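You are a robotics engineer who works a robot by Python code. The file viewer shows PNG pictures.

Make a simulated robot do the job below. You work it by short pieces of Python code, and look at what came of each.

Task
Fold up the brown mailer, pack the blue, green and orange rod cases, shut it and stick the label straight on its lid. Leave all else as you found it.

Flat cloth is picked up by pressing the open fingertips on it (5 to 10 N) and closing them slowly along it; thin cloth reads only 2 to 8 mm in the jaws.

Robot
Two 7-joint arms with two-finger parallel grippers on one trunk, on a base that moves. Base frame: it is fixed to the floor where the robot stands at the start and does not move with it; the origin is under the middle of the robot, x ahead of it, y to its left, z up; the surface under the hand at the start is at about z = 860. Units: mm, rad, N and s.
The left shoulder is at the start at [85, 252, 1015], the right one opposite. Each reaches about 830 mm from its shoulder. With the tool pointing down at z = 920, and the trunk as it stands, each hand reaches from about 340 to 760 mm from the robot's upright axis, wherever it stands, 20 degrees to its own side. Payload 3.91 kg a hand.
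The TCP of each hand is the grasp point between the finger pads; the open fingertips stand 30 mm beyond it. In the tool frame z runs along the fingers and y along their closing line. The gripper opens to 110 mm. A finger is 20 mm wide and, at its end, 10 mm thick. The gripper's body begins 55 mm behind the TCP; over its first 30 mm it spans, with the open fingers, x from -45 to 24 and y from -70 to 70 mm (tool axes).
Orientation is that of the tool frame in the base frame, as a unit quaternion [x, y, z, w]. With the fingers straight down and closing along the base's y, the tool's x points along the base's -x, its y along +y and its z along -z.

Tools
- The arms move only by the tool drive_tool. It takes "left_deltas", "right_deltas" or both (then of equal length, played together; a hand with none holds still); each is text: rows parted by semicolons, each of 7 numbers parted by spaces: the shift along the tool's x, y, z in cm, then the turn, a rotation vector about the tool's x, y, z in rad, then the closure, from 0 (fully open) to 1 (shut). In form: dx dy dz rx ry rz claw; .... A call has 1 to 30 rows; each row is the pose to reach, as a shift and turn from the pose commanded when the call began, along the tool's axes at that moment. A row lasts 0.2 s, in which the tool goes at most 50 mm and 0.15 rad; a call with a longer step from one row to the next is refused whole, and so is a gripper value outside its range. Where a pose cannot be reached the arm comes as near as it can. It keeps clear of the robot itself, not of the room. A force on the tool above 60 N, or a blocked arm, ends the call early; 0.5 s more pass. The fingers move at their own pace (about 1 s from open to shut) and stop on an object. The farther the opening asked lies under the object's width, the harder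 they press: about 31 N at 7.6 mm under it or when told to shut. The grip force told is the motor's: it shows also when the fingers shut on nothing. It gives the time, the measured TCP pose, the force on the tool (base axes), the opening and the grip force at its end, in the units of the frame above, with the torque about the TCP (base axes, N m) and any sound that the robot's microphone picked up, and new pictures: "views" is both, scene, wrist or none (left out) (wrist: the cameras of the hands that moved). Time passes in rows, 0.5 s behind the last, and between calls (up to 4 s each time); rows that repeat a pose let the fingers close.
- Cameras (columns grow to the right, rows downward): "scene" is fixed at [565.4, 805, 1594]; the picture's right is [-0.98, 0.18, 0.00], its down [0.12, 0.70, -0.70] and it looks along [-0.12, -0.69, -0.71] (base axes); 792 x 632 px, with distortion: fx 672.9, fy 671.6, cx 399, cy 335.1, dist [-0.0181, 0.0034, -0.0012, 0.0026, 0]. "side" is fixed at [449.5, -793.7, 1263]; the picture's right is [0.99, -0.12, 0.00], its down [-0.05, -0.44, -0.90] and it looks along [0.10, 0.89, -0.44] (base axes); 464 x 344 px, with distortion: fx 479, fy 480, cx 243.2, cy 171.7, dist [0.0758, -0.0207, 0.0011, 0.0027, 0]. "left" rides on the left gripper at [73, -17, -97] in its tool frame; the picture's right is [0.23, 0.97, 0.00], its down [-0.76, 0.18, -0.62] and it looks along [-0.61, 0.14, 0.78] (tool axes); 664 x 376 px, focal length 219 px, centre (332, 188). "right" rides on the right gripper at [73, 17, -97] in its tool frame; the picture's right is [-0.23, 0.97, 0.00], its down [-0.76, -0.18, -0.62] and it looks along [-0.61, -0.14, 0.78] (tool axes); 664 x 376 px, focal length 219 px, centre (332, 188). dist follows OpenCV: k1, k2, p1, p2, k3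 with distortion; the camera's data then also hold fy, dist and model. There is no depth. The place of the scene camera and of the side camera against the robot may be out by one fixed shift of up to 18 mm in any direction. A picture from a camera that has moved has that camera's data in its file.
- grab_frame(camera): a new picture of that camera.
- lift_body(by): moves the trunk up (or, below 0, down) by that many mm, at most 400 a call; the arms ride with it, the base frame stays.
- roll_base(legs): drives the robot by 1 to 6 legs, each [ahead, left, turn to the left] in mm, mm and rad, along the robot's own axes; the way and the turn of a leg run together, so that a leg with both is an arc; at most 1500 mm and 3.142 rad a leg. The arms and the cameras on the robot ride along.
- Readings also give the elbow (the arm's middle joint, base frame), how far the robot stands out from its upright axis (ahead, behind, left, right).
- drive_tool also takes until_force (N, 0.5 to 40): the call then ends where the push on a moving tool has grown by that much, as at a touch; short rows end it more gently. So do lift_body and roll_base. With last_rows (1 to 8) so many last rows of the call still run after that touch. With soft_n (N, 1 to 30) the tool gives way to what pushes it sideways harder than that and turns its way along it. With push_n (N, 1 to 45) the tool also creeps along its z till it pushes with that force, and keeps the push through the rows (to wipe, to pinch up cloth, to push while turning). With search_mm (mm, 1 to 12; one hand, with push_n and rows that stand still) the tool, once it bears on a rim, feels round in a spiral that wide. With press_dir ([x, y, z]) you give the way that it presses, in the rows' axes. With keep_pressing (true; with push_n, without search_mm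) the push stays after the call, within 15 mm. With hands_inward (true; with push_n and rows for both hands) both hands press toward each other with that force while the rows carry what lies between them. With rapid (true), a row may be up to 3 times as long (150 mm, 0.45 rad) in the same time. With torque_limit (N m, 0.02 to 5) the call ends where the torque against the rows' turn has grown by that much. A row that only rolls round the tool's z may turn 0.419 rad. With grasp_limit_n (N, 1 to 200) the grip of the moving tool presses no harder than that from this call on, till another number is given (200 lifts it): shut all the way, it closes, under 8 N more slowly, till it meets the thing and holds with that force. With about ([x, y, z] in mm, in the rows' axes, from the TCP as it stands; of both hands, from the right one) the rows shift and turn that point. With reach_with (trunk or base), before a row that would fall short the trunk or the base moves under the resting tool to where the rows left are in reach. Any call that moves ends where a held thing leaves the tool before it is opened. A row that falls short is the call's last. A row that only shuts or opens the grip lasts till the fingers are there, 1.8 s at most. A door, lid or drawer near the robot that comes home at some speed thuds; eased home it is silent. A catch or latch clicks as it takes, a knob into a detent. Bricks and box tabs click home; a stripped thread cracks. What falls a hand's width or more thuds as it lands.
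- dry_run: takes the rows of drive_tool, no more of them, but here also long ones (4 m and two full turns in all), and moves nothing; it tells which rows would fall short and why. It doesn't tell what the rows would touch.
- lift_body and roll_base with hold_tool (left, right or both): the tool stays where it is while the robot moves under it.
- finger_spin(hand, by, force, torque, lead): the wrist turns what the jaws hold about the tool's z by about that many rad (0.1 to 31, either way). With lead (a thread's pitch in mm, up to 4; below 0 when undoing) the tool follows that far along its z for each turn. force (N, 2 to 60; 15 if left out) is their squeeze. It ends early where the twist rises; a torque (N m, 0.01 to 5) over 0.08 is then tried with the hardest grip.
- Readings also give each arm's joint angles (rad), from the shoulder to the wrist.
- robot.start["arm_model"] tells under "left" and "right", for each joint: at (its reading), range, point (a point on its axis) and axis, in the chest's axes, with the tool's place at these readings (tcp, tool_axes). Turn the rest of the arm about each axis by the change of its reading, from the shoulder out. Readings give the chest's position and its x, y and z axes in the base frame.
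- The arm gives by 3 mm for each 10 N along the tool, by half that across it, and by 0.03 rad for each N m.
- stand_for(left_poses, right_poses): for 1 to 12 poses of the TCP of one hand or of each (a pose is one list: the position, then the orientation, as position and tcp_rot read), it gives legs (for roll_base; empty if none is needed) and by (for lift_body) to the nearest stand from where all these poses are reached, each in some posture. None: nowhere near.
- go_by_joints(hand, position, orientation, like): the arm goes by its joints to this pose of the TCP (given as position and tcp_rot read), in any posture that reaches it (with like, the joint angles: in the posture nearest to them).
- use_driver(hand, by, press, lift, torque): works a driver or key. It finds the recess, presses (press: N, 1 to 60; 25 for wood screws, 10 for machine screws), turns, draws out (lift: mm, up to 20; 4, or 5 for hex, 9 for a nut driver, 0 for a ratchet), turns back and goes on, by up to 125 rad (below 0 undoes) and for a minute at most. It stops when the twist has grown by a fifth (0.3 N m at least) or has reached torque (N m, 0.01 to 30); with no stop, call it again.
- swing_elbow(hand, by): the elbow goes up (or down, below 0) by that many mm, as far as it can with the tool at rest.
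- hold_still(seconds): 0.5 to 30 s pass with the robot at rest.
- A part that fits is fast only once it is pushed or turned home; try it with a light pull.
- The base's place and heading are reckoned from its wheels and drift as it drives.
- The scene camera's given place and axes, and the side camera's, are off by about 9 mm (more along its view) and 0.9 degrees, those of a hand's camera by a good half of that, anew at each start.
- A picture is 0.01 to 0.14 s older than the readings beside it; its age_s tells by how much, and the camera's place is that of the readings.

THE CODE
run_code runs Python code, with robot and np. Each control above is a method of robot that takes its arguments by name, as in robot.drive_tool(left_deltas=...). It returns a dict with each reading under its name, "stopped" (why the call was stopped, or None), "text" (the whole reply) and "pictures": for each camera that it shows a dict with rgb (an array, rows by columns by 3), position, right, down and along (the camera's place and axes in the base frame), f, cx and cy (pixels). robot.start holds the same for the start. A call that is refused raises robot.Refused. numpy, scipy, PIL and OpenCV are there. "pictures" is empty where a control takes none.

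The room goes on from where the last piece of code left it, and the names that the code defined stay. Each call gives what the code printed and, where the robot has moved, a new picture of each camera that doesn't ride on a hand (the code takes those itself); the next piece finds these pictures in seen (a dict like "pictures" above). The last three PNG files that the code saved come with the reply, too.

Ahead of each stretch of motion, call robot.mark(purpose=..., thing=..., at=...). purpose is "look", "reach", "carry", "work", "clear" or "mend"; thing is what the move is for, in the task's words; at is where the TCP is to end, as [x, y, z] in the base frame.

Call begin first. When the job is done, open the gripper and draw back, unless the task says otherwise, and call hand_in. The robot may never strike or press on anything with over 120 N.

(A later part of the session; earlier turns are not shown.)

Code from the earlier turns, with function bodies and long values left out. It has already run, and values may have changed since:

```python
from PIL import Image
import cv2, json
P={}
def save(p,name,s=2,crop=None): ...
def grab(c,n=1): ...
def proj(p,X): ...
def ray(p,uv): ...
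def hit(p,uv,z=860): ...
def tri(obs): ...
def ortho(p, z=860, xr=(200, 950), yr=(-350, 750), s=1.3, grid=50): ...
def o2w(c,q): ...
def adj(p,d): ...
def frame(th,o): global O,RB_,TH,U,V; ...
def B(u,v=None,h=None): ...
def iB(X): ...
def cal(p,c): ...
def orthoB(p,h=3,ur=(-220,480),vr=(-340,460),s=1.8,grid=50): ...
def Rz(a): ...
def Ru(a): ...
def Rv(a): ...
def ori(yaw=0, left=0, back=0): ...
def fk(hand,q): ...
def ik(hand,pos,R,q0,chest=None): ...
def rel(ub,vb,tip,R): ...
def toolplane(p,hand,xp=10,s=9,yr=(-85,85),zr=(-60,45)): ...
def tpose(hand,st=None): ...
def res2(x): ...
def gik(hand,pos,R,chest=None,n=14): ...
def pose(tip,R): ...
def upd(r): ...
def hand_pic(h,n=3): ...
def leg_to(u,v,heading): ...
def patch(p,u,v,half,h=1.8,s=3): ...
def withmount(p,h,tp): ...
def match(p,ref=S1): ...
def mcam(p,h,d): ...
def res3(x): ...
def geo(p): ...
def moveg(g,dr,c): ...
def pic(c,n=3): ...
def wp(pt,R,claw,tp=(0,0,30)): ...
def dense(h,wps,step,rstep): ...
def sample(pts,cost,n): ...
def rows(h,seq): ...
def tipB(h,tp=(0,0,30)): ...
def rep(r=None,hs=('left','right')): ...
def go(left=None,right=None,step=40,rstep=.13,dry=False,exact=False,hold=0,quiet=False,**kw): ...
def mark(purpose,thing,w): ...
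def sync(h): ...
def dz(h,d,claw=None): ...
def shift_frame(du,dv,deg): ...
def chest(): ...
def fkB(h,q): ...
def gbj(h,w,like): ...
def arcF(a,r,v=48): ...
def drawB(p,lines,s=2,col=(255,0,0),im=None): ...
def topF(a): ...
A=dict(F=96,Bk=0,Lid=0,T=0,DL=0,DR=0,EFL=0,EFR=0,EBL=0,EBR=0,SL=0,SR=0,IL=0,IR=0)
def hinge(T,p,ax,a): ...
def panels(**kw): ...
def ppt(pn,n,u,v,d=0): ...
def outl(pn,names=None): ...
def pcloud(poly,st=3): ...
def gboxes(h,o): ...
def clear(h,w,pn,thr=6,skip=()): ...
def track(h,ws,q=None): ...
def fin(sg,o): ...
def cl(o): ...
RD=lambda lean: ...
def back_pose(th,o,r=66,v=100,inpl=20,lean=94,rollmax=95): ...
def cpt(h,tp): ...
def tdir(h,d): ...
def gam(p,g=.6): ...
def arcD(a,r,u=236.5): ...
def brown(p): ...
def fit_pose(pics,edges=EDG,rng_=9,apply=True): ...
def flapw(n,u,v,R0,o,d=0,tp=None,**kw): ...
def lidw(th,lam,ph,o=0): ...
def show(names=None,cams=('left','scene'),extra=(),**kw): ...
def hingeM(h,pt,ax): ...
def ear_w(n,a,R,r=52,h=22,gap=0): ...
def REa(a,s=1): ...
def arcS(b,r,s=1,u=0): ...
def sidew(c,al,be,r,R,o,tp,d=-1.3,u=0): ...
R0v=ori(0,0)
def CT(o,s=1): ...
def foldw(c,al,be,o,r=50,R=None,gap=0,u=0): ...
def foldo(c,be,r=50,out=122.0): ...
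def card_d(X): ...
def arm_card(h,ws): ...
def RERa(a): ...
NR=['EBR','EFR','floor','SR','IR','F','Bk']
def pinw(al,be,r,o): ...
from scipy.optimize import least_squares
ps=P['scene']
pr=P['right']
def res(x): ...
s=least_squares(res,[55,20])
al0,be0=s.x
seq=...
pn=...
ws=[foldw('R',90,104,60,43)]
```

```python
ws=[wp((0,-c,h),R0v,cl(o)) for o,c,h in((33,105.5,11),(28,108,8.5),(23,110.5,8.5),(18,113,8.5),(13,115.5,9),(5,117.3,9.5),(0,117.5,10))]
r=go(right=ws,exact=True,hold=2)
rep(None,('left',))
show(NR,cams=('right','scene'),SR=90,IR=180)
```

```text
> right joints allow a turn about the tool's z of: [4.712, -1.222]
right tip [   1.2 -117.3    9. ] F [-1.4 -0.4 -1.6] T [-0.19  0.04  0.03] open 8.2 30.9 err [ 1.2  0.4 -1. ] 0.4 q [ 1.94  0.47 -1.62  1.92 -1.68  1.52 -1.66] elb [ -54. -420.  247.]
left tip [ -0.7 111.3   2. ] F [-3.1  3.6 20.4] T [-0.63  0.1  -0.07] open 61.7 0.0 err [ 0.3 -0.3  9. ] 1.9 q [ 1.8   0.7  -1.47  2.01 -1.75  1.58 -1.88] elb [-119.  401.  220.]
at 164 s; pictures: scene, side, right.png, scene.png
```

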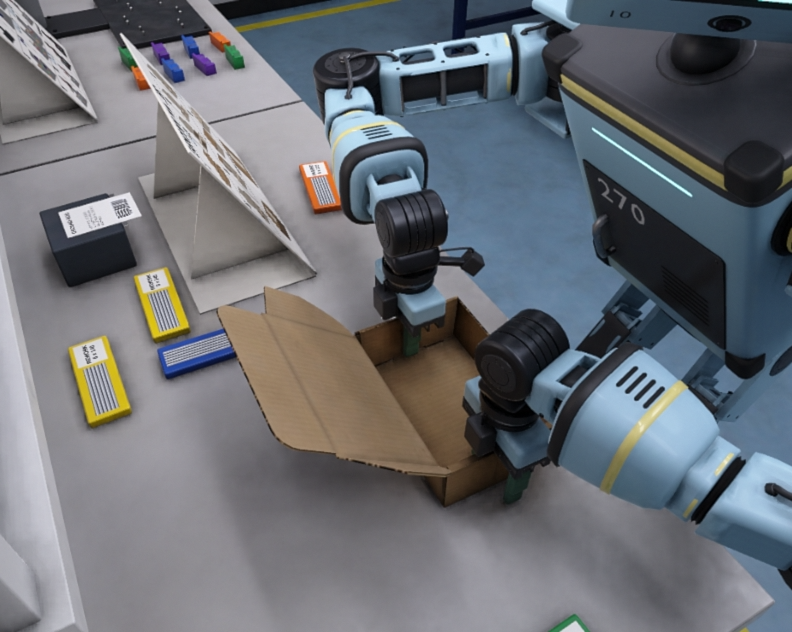

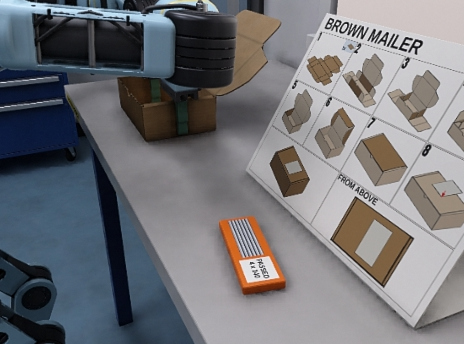

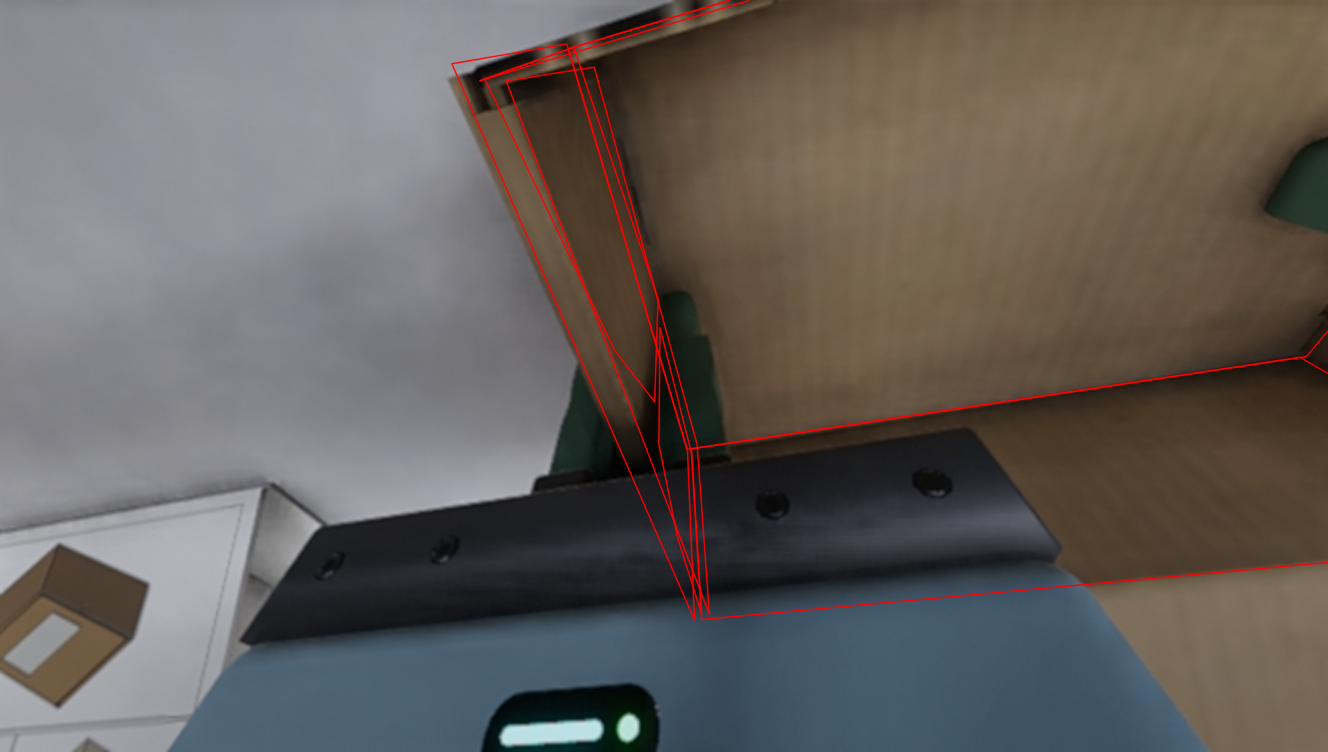

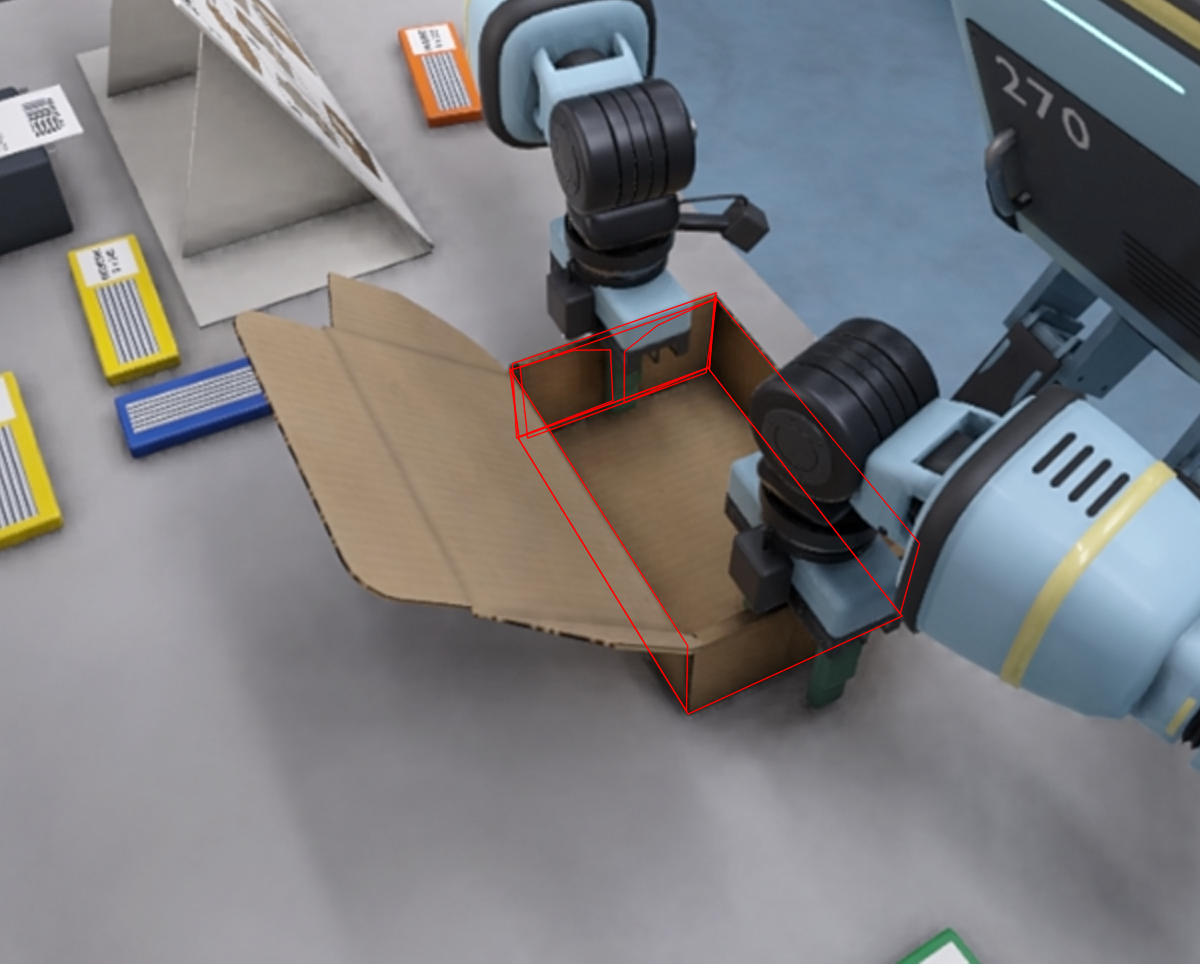

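```python
ws=[wp((0,-117.5,h),R0v,1) for h in(7,4,1,-2,-5)]
r=go(right=ws,exact=True,hold=1,grasp_limit_n=10)
rep(None,('left',))
```

```text
> right joints allow a turn about the tool's z of: [4.712, -1.222]
right tip [   1.8 -117.4    2.8] F [-1.6  0.1 13.6] T [-0.45  0.13  0.02] open 9.0 10.8 err [1.8 0.1 7.8] 0.2 q [ 1.92  0.47 -1.62  1.91 -1.7   1.51 -1.67] elb [ -57. -419.  247.]
left tip [ -0.6 111.3   1.8] F [-0.2  2.  20.2] T [-0.62  0.06 -0.05] open 61.8 0.1 err [ 0.3 -0.3  8.8] 1.8 q [ 1.8   0.7  -1.47  2.01 -1.76  1.58 -1.88] elb [-119.  401.  220.]
at 165 s; pictures: scene, side
```

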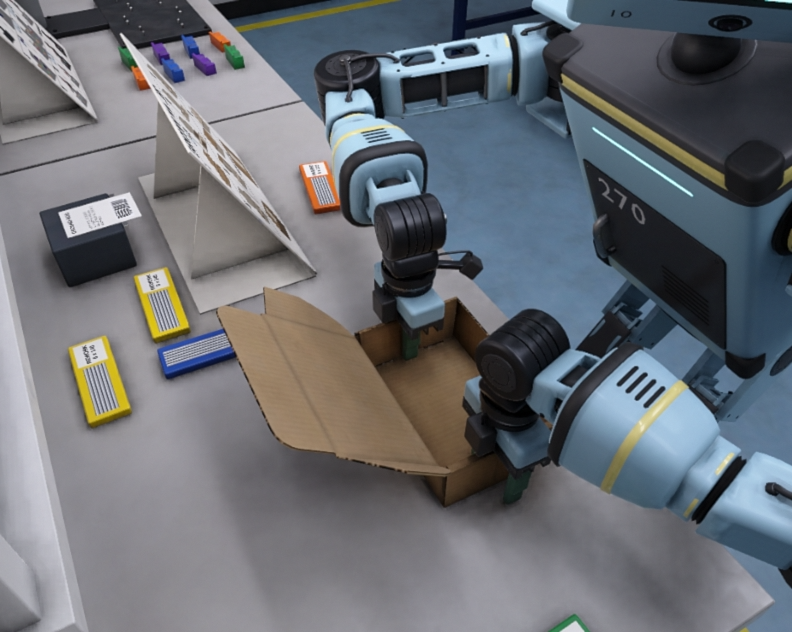

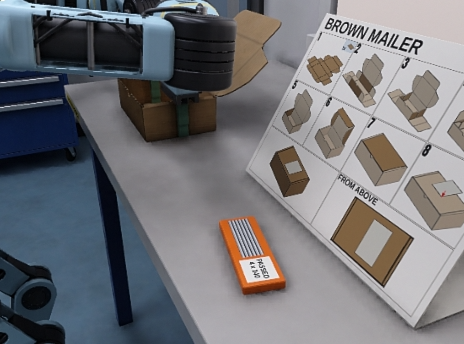

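```python
print(r['text'])
pr=pic('right',6);pl=pic('left',6);ps=pic('scene',6)
save(gam(pr,.7),'r.png',5,(200,0,440,240))
save(gam(pl,.7),'l.png',2)
save(gam(ps,.7),'s.png',8,(345,280,495,400))
```

```text
clock: 164.9
left_position: [367.6, 385.9, 891.8]
left_tcp_rot: [-0.154, 0.988, -0.006, 0.005]
left_force: [-0.8, 1.8, 20.2]
left_ft_torque: [-0.61, -0.13, -0.05]
left_opening: 61.8
left_gripper_force: 0.1
left_joint angles: [1.796, 0.702, -1.471, 2.007, -1.758, 1.583, -1.878]
left_elbow: [166.2, 624.5, 1080.4]
right_position: [440.8, 168.8, 892.8]
right_tcp_rot: [-0.158, 0.988, 0.0, 0.001]
right_force: [-1.6, -0.4, 13.6]
right_ft_torque: [-0.47, -0.02, 0.02]
right_opening: 9.0
right_gripper_force: 10.8
right_joint angles: [1.925, 0.469, -1.623, 1.913, -1.695, 1.51, -1.669]
right_elbow: [477.9, -136.4, 1107.0]
right joints allow a turn about the tool's z of: [4.712, -1.222]
trunk travel left (down, up): [-402.0, 113.0]
robot x, y, heading: [0.7, 98.2, 0.341]
stands out: [486.0, 291.0, 509.0, 436.0]
chest position: [44.1, 107.4, 1148.8]
chest axes: [[0.8439, 0.3006, -0.4444], [-0.3355, 0.942, 0.0], [0.4187, 0.1491, 0.8958]]
at 165 s; pictures: r.png, l.png, s.png
```

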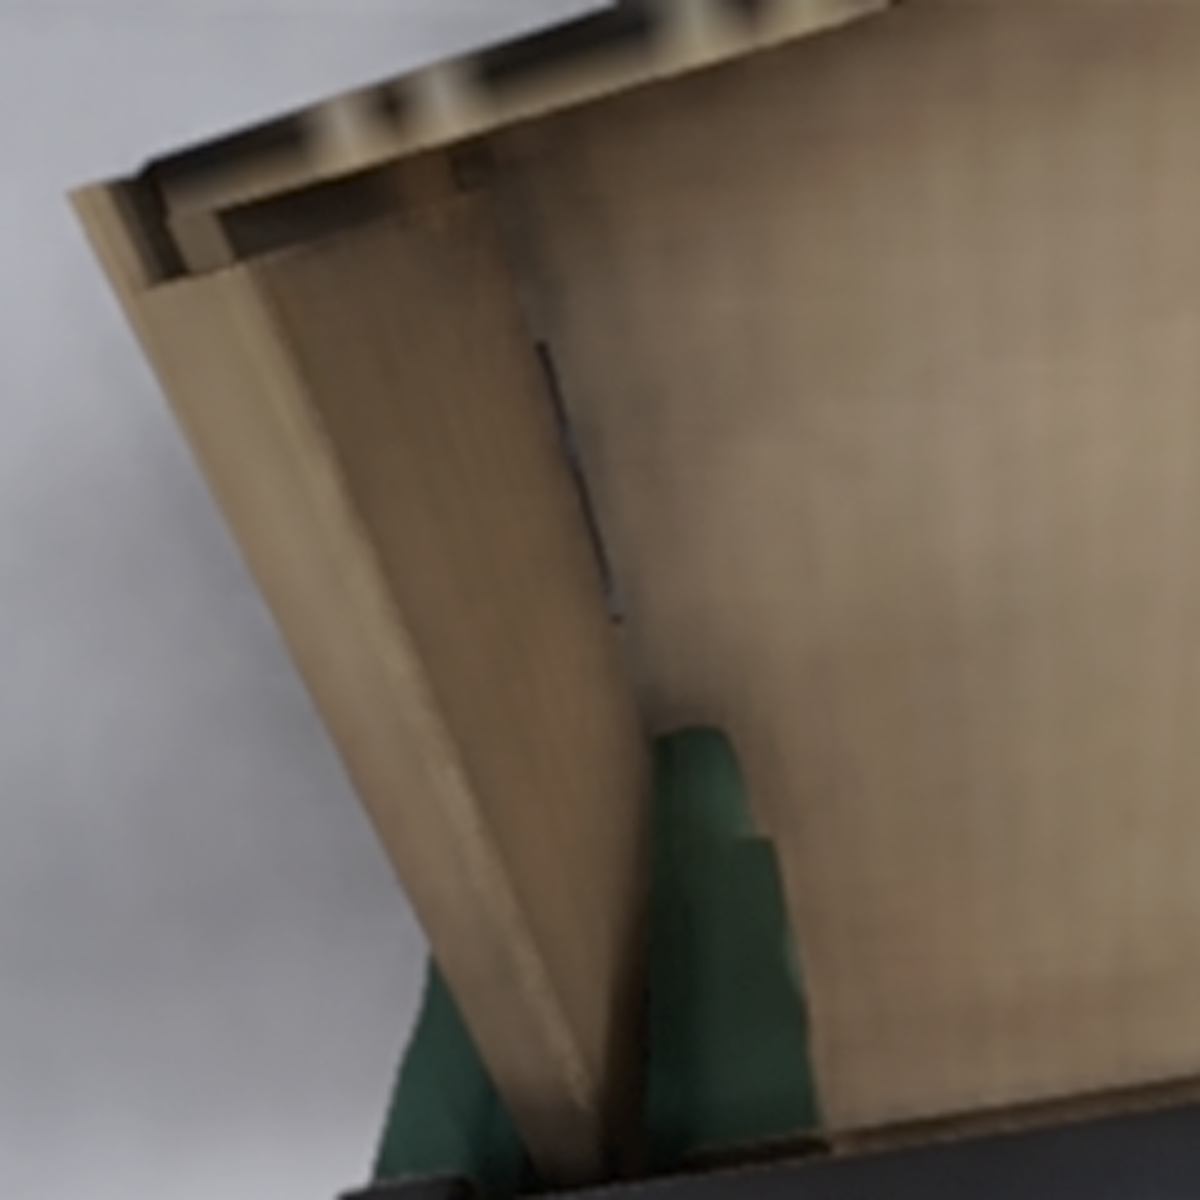

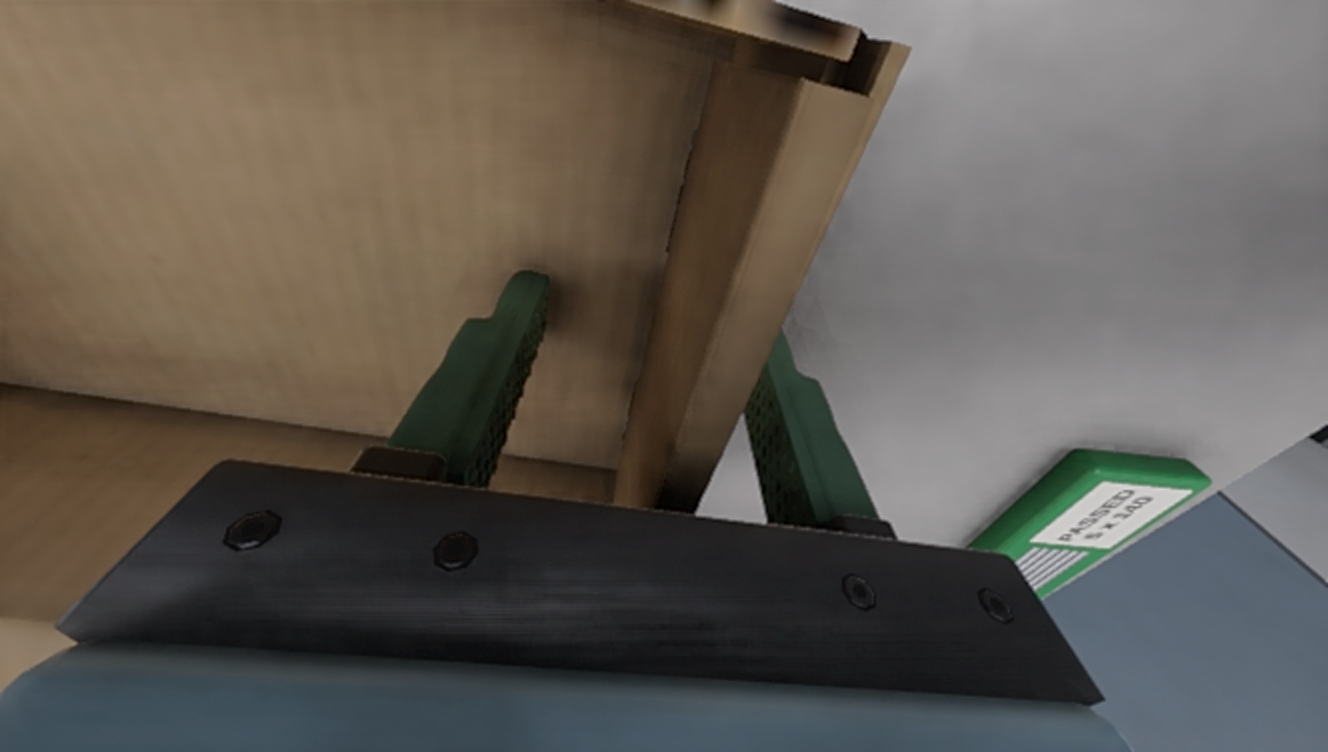

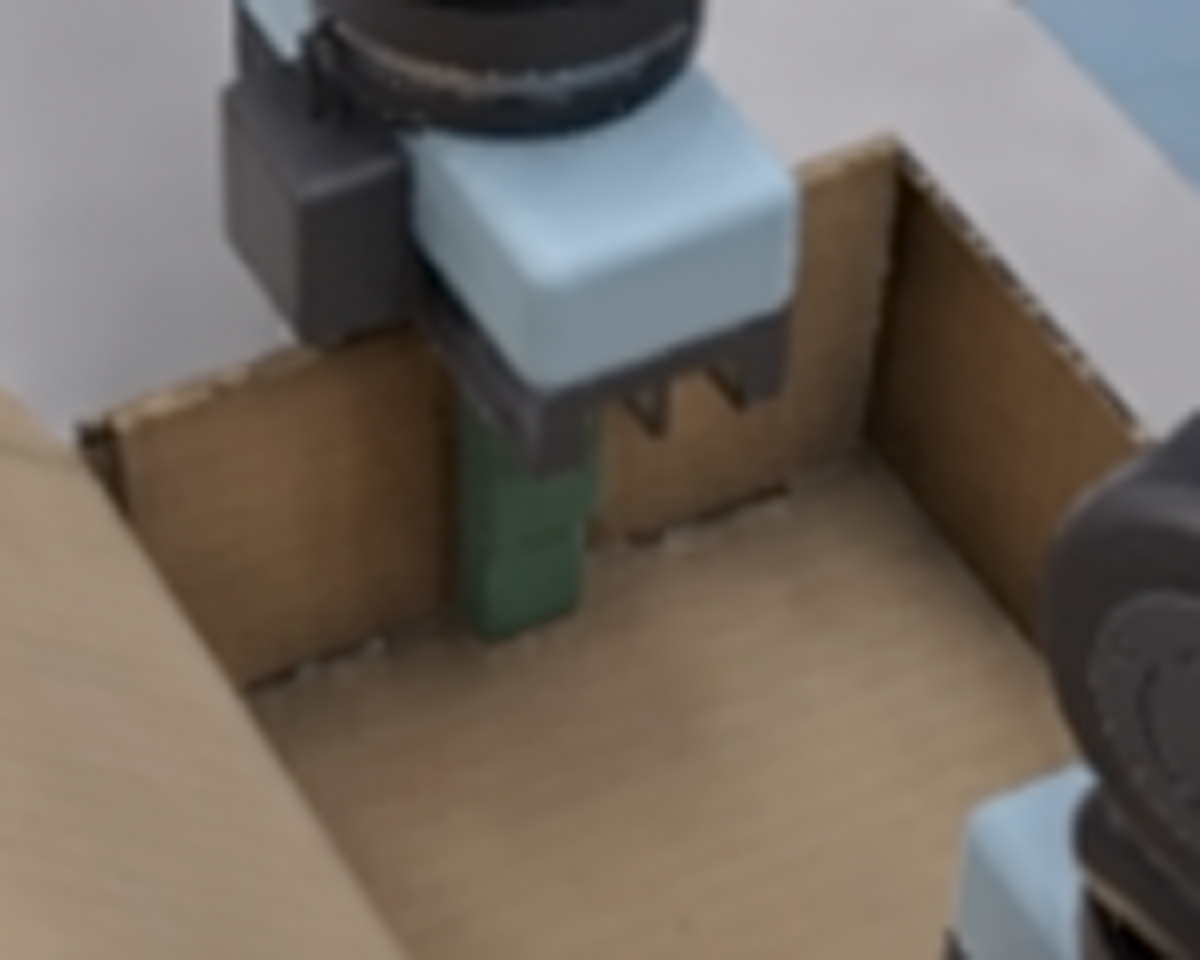

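```python
ws=[wp((0,-117.3,h),R0v,cl(o)) for h,o in((1,14),(4,14.5),(10,14.5),(16,14.5))]
r=go(right=ws,exact=True)
pr=pic('right',6);ps=pic('scene',6)
save(gam(pr,.7),'r.png',5,(200,0,440,240))
save(gam(ps,.7),'s.png',8,(345,280,495,400))
```

```text
> right joints allow a turn about the tool's z of: [4.712, -1.222]
right tip [   3.  -115.6   16.3] F [-1.   1.5 -0.1] T [ 0.04  0.03 -0.01] open 14.9 0.7 err [3.1 1.6 0.3] 0.3 q [ 1.94  0.47 -1.6   1.92 -1.67  1.52 -1.67] elb [ -53. -416.  249.]
at 166 s; pictures: scene, side, r.png, s.png
```

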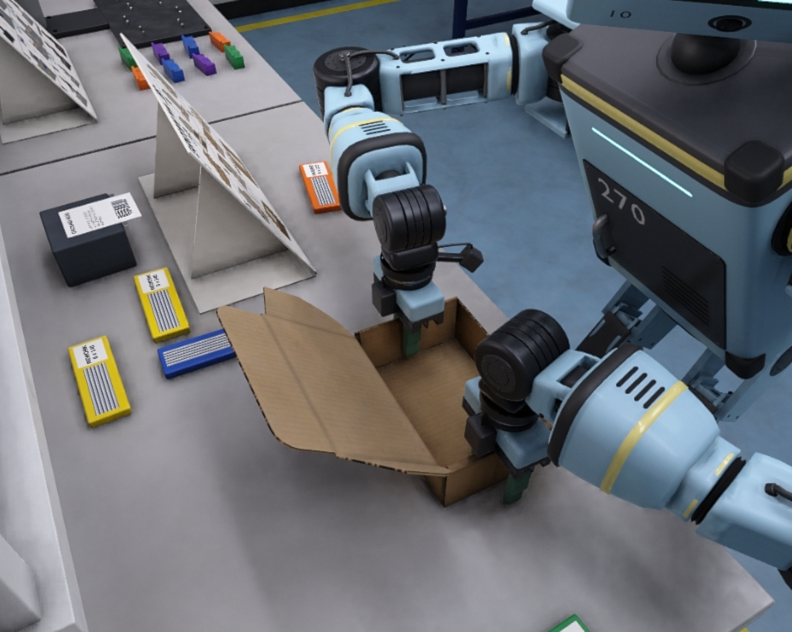

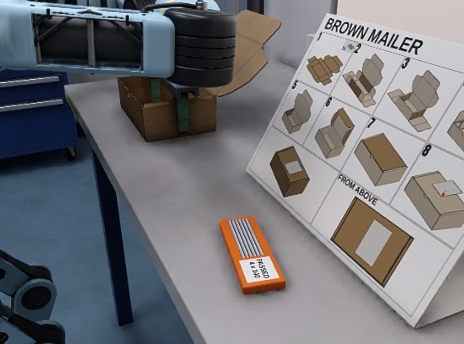

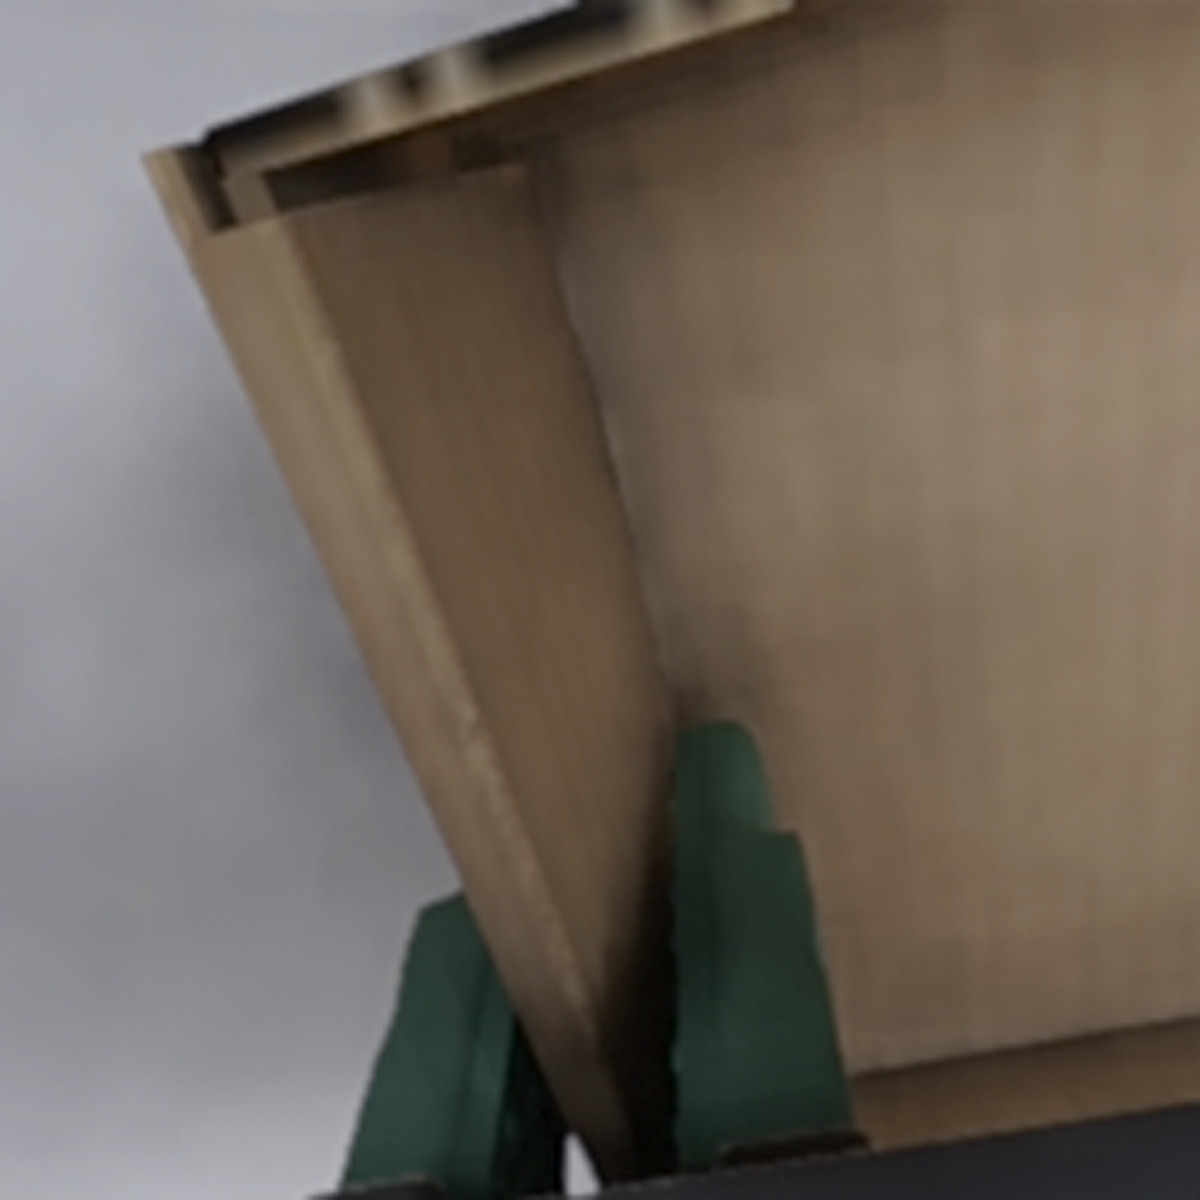

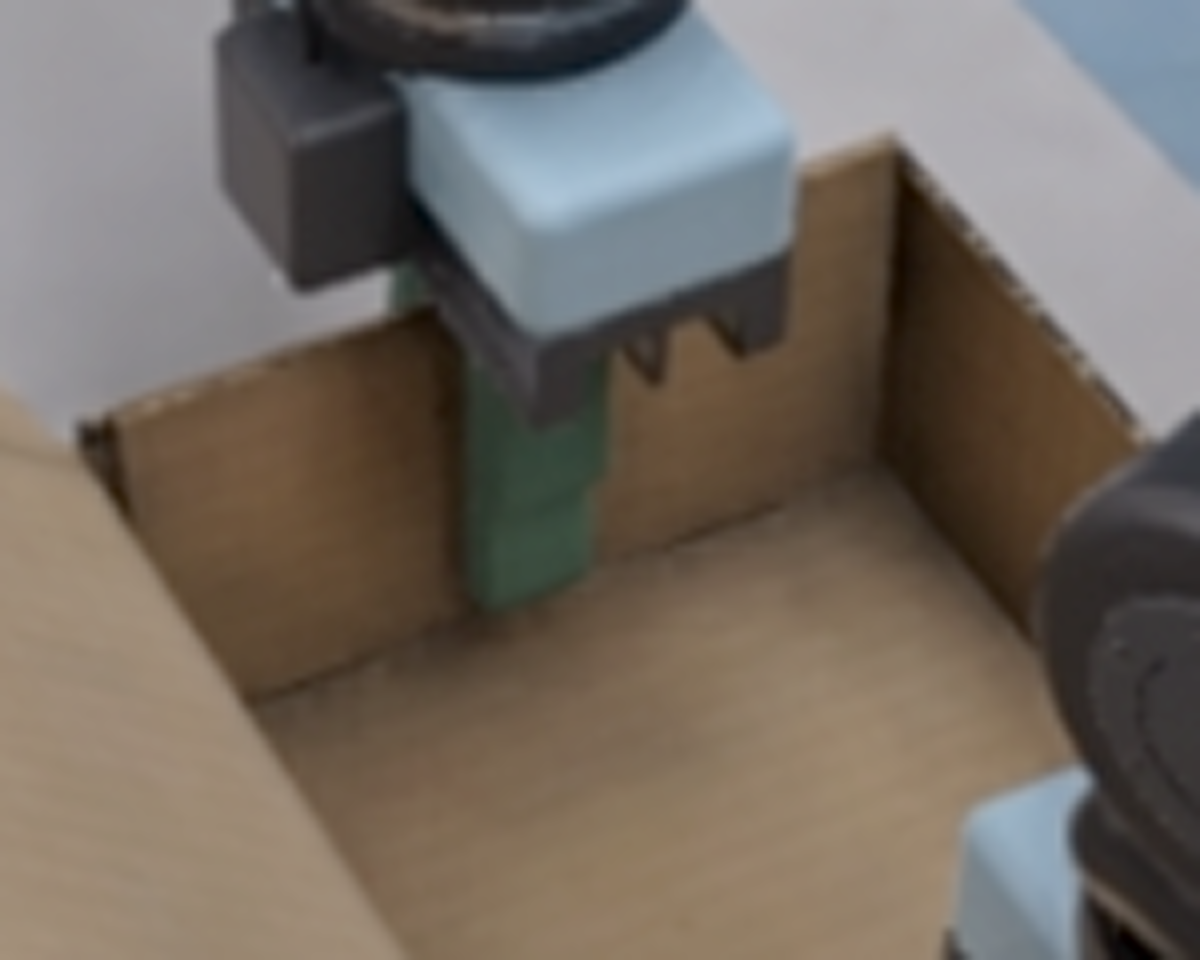

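```python
print(gboxes('right',10))
A['SR'],A['IR']=90,180
R24=ori(0,0,24)
wa=[wp((6,-117,18),ori(0,0,12),cl(14.5)),wp((12,-117,20),R24,cl(14.5))]
wb=wp((12,-117.3,8),R24,1)
for w in wa+[wb]:print(clear('right',w,panels(),thr=8))
print(list(track('right',wa+[wb])))
go(right=wa+[wb],dry=True)
```

```text
{'f+': [(-10, 10), (5.0, 15.0), (0, 30)], 'f-': [(-10, 10), (-15.0, -5.0), (0, 30)], 'r+': [(-11, 11), (5.0, 20.0), (-55, 0)], 'r-': [(-11, 11), (-20.0, -5.0), (-55, 0)], 'body': [(-24, 24), (-68, 68), (-105, -55)], 'motor': [(-46, -24), (-22, 22), (-115, -65)], 'flange': [(-35, 35), (-35, 35), (-145, -105)], 'wrist': [(-52, 52), (-52, 52), (-245, -145)], 'cam': [(60, 97), (4, 34), (-122, -85)]}
[('f+', 'EFR', 4), ('f+', 'EBR', 6), ('f+', 'IR', 5), ('f-', 'SR', 4), ('r+', 'EFR', 4), ('r+', 'EBR', 6), ('r+', 'IR', 5), ('r-', 'SR', 4)]
[('f+', 'EFR', 4), ('f+', 'EBR', 6), ('f+', 'IR', 5), ('f-', 'SR', 4), ('r+', 'EFR', 4), ('r+', 'EBR', 6), ('r+', 'IR', 5), ('r-', 'SR', 4)]
[('f+', 'table', 4), ('f+', 'EFR', -3), ('f+', 'EBR', -2), ('f+', 'SR', 3), ('f+', 'IR', -3), ('f-', 'table', 4), ('f-', 'EFR', 3), ('f-', 'EBR', 1), ('f-', 'SR', -3), ('f-', 'IR', 3), ('r+', 'EFR', -3), ('r+', 'EBR', -2), ('r+', 'SR', 3), ('r+', 'IR', -3), ('r-', 'EFR', 2), ('r-', 'EBR', 2), ('r-', 'SR', -3), ('r-', 'IR', 3), ('body', 'EFR', 6), ('body', 'SR', 1), ('body', 'IR', 1)]
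[(array([ 1.94,  0.48, -1.63,  2.06, -1.89,  1.53, -1.52]), np.float64(0.0), array([ -57., -425.,  251.])), (array([ 1.96,  0.48, -1.69,  2.18, -2.13,  1.55, -1.38]), np.float64(0.0), array([ -57., -423.,  253.])), (array([ 1.94,  0.48, -1.72,  2.17, -2.16,  1.54, -1.38]), np.float64(0.0), array([ -57., -423.,  247.]))]
4 rows every row is in reach
at 166 s; pictures: scene, side
```

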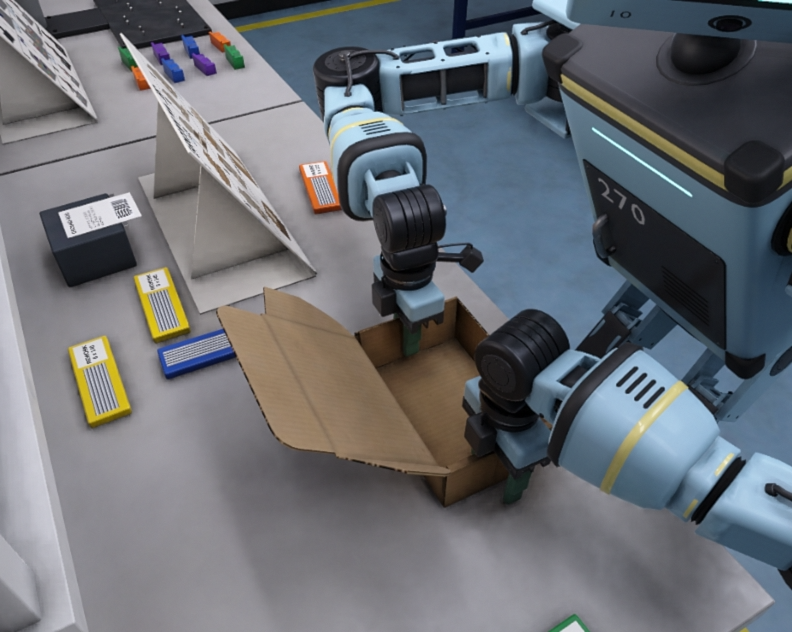

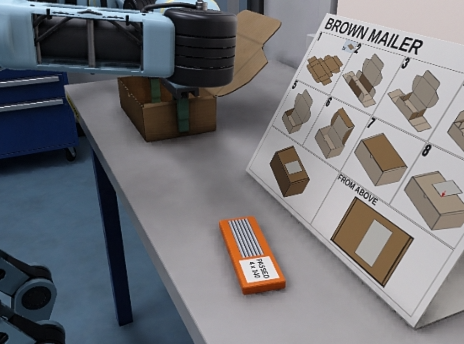

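```python
R30=ori(0,0,30)
wa=[wp((8,-117.3,19),ori(0,0,15),cl(14.5)),wp((18,-117.3,24),R30,cl(14.5))]
print(clear('right',wp((18,-117.3,13),R30,1),panels(),thr=8))
mark('mend','tabs of the right side wall',wp((18,-117.3,13),R30,1))
r=go(right=wa,rstep=.11)
r=go(right=[wp((18,-117.3,24),R30,1)],exact=True,grasp_limit_n=9)
r=go(right=[wp((18,-117.3,h),R30,1) for h in(20,17,14,11,8,5,2)],exact=True,until_force=26)
pr=pic('right',6);ps=pic('scene',6)
save(gam(pr,.7),'r.png',2)
save(gam(ps,.7),'s.png',8,(345,280,495,400))
```

```text
[('f+', 'EFR', -1), ('f+', 'EBR', -2), ('f+', 'SR', 3), ('f+', 'IR', -3), ('f-', 'EFR', 3), ('f-', 'EBR', 1), ('f-', 'SR', -3), ('f-', 'IR', 3), ('r+', 'EFR', -3), ('r+', 'EBR', -2), ('r+', 'SR', 3), ('r+', 'IR', -3), ('r-', 'EFR', 2), ('r-', 'EBR', 2), ('r-', 'SR', -3), ('r-', 'IR', 3), ('body', 'EFR', 5), ('body', 'SR', 0), ('body', 'IR', 0)]
  > right joints allow a turn about the tool's z of: [4.712, -2.269]
right tip [  18.3 -116.5   26.1] F [-0.6  2.7 -0.3] T [0.1  0.04 0.03] open 15.0 0.9 err [0.3 0.6 2. ] 0.4 q [ 2.    0.47 -1.75  2.22 -2.23  1.55 -1.31] elb [ -55. -422.  264.]
  > right joints allow a turn about the tool's z of: [4.712, -2.269]
right tip [  18.4 -117.2   25.8] F [0.4 0.8 0.2] T [ 0.06 -0.04  0.07] open 9.2 11.4 err [ 0.5 -0.   1.8] 0.3 q [ 2.    0.47 -1.75  2.22 -2.22  1.55 -1.32] elb [ -55. -422.  264.]
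STOPPED: stopped in row 7 (right hand): the force on the tool changed by as much as was asked; the commanded pose now lies on the row's line, as far along as the tool got
  > right joints allow a turn about the tool's z of: [4.887, -2.269]
  > stopped in row 7 (right hand): the force on the tool changed by as much as was asked; the commanded pose now lies on the row's line, as far along as the tool got
right tip [  20.3 -117.5   14.7] F [-0.2  1.5  1.9] T [-0.01  0.33  0.06] open 8.9 10.4 err [0. 0. 0.] 0.0 q [ 1.98  0.47 -1.76  2.2  -2.25  1.54 -1.32] elb [ -54. -419.  257.]
at 171 s; pictures: scene, side, r.png, s.png
```

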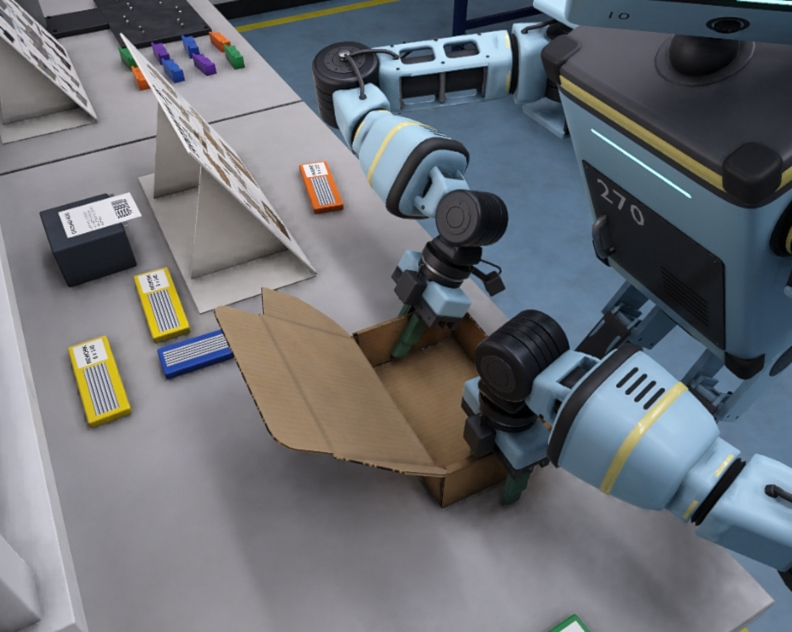

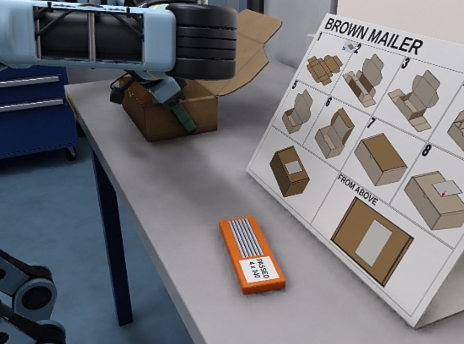

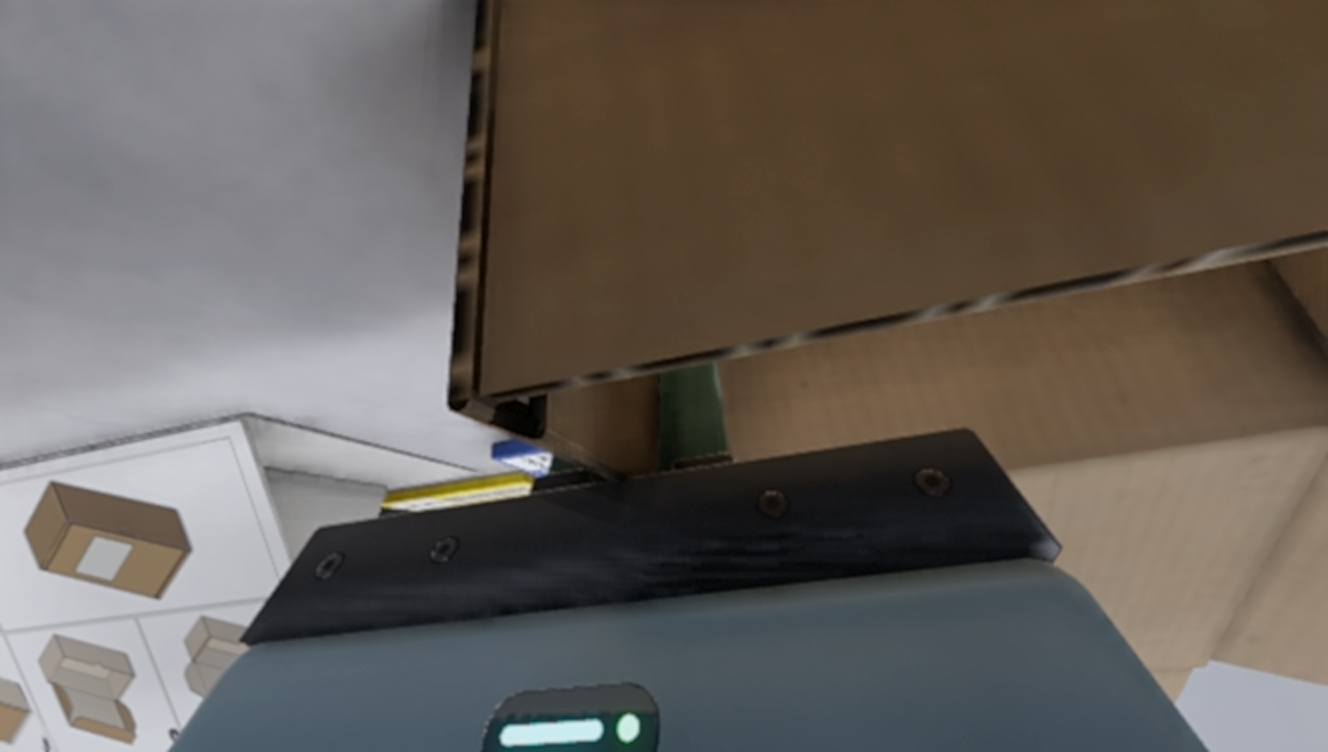

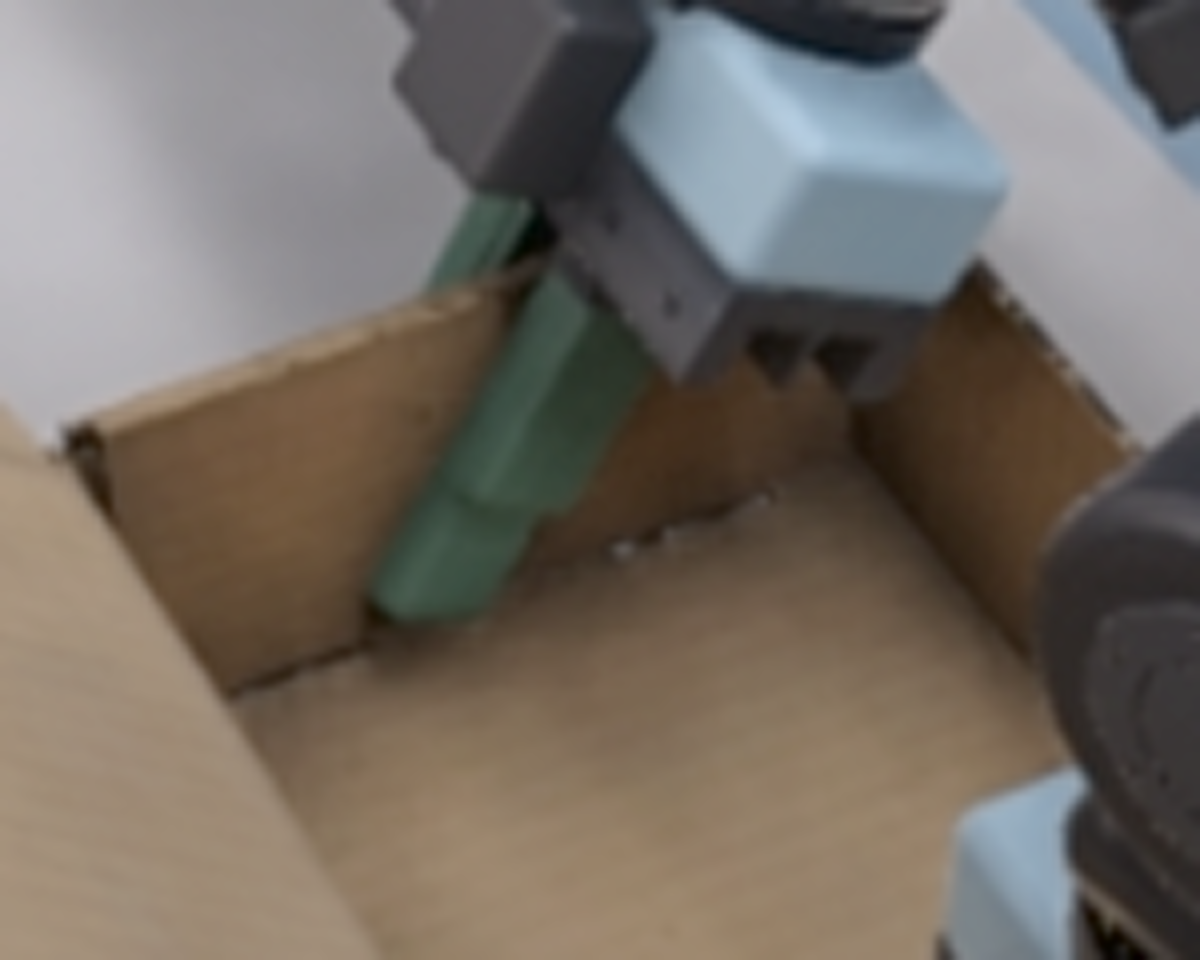

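```python
pr=pic('right',10)
im=drawB(gam(pr,.55),outl(panels(),['SR','IR','F','EFR']),s=10)
x0,y0,x1,y1=2100,1700,3400,2600
a=cv2.resize(gam(pr,.55)['rgb'] if isinstance(gam(pr,.55),dict) else gam(pr,.55),None,fx=10,fy=10,interpolation=cv2.INTER_CUBIC)
Image.fromarray(a[y0:y1,x0:x1]).save('r0.png');Image.fromarray(im[y0:y1,x0:x1]).save('r1.png')
print(iB(pr['position']));rep(None,('left',))
pl=pic('left',6);save(gam(pl,.6),'l.png',6,(300,0,500,140))
```

```text
[-109.39   -95.148   90.079]
left tip [  2.4 111.3   1.7] F [ 1.4 -0.8  1.8] T [-0.04 -0.04  0.01] open 62.2 0.2 err [ 3.3 -0.2  8.7] 2.1 q [ 1.8   0.7  -1.47  2.01 -1.76  1.58 -1.88] elb [-120.  400.  218.]
at 171 s; pictures: r0.png, r1.png, l.png
```

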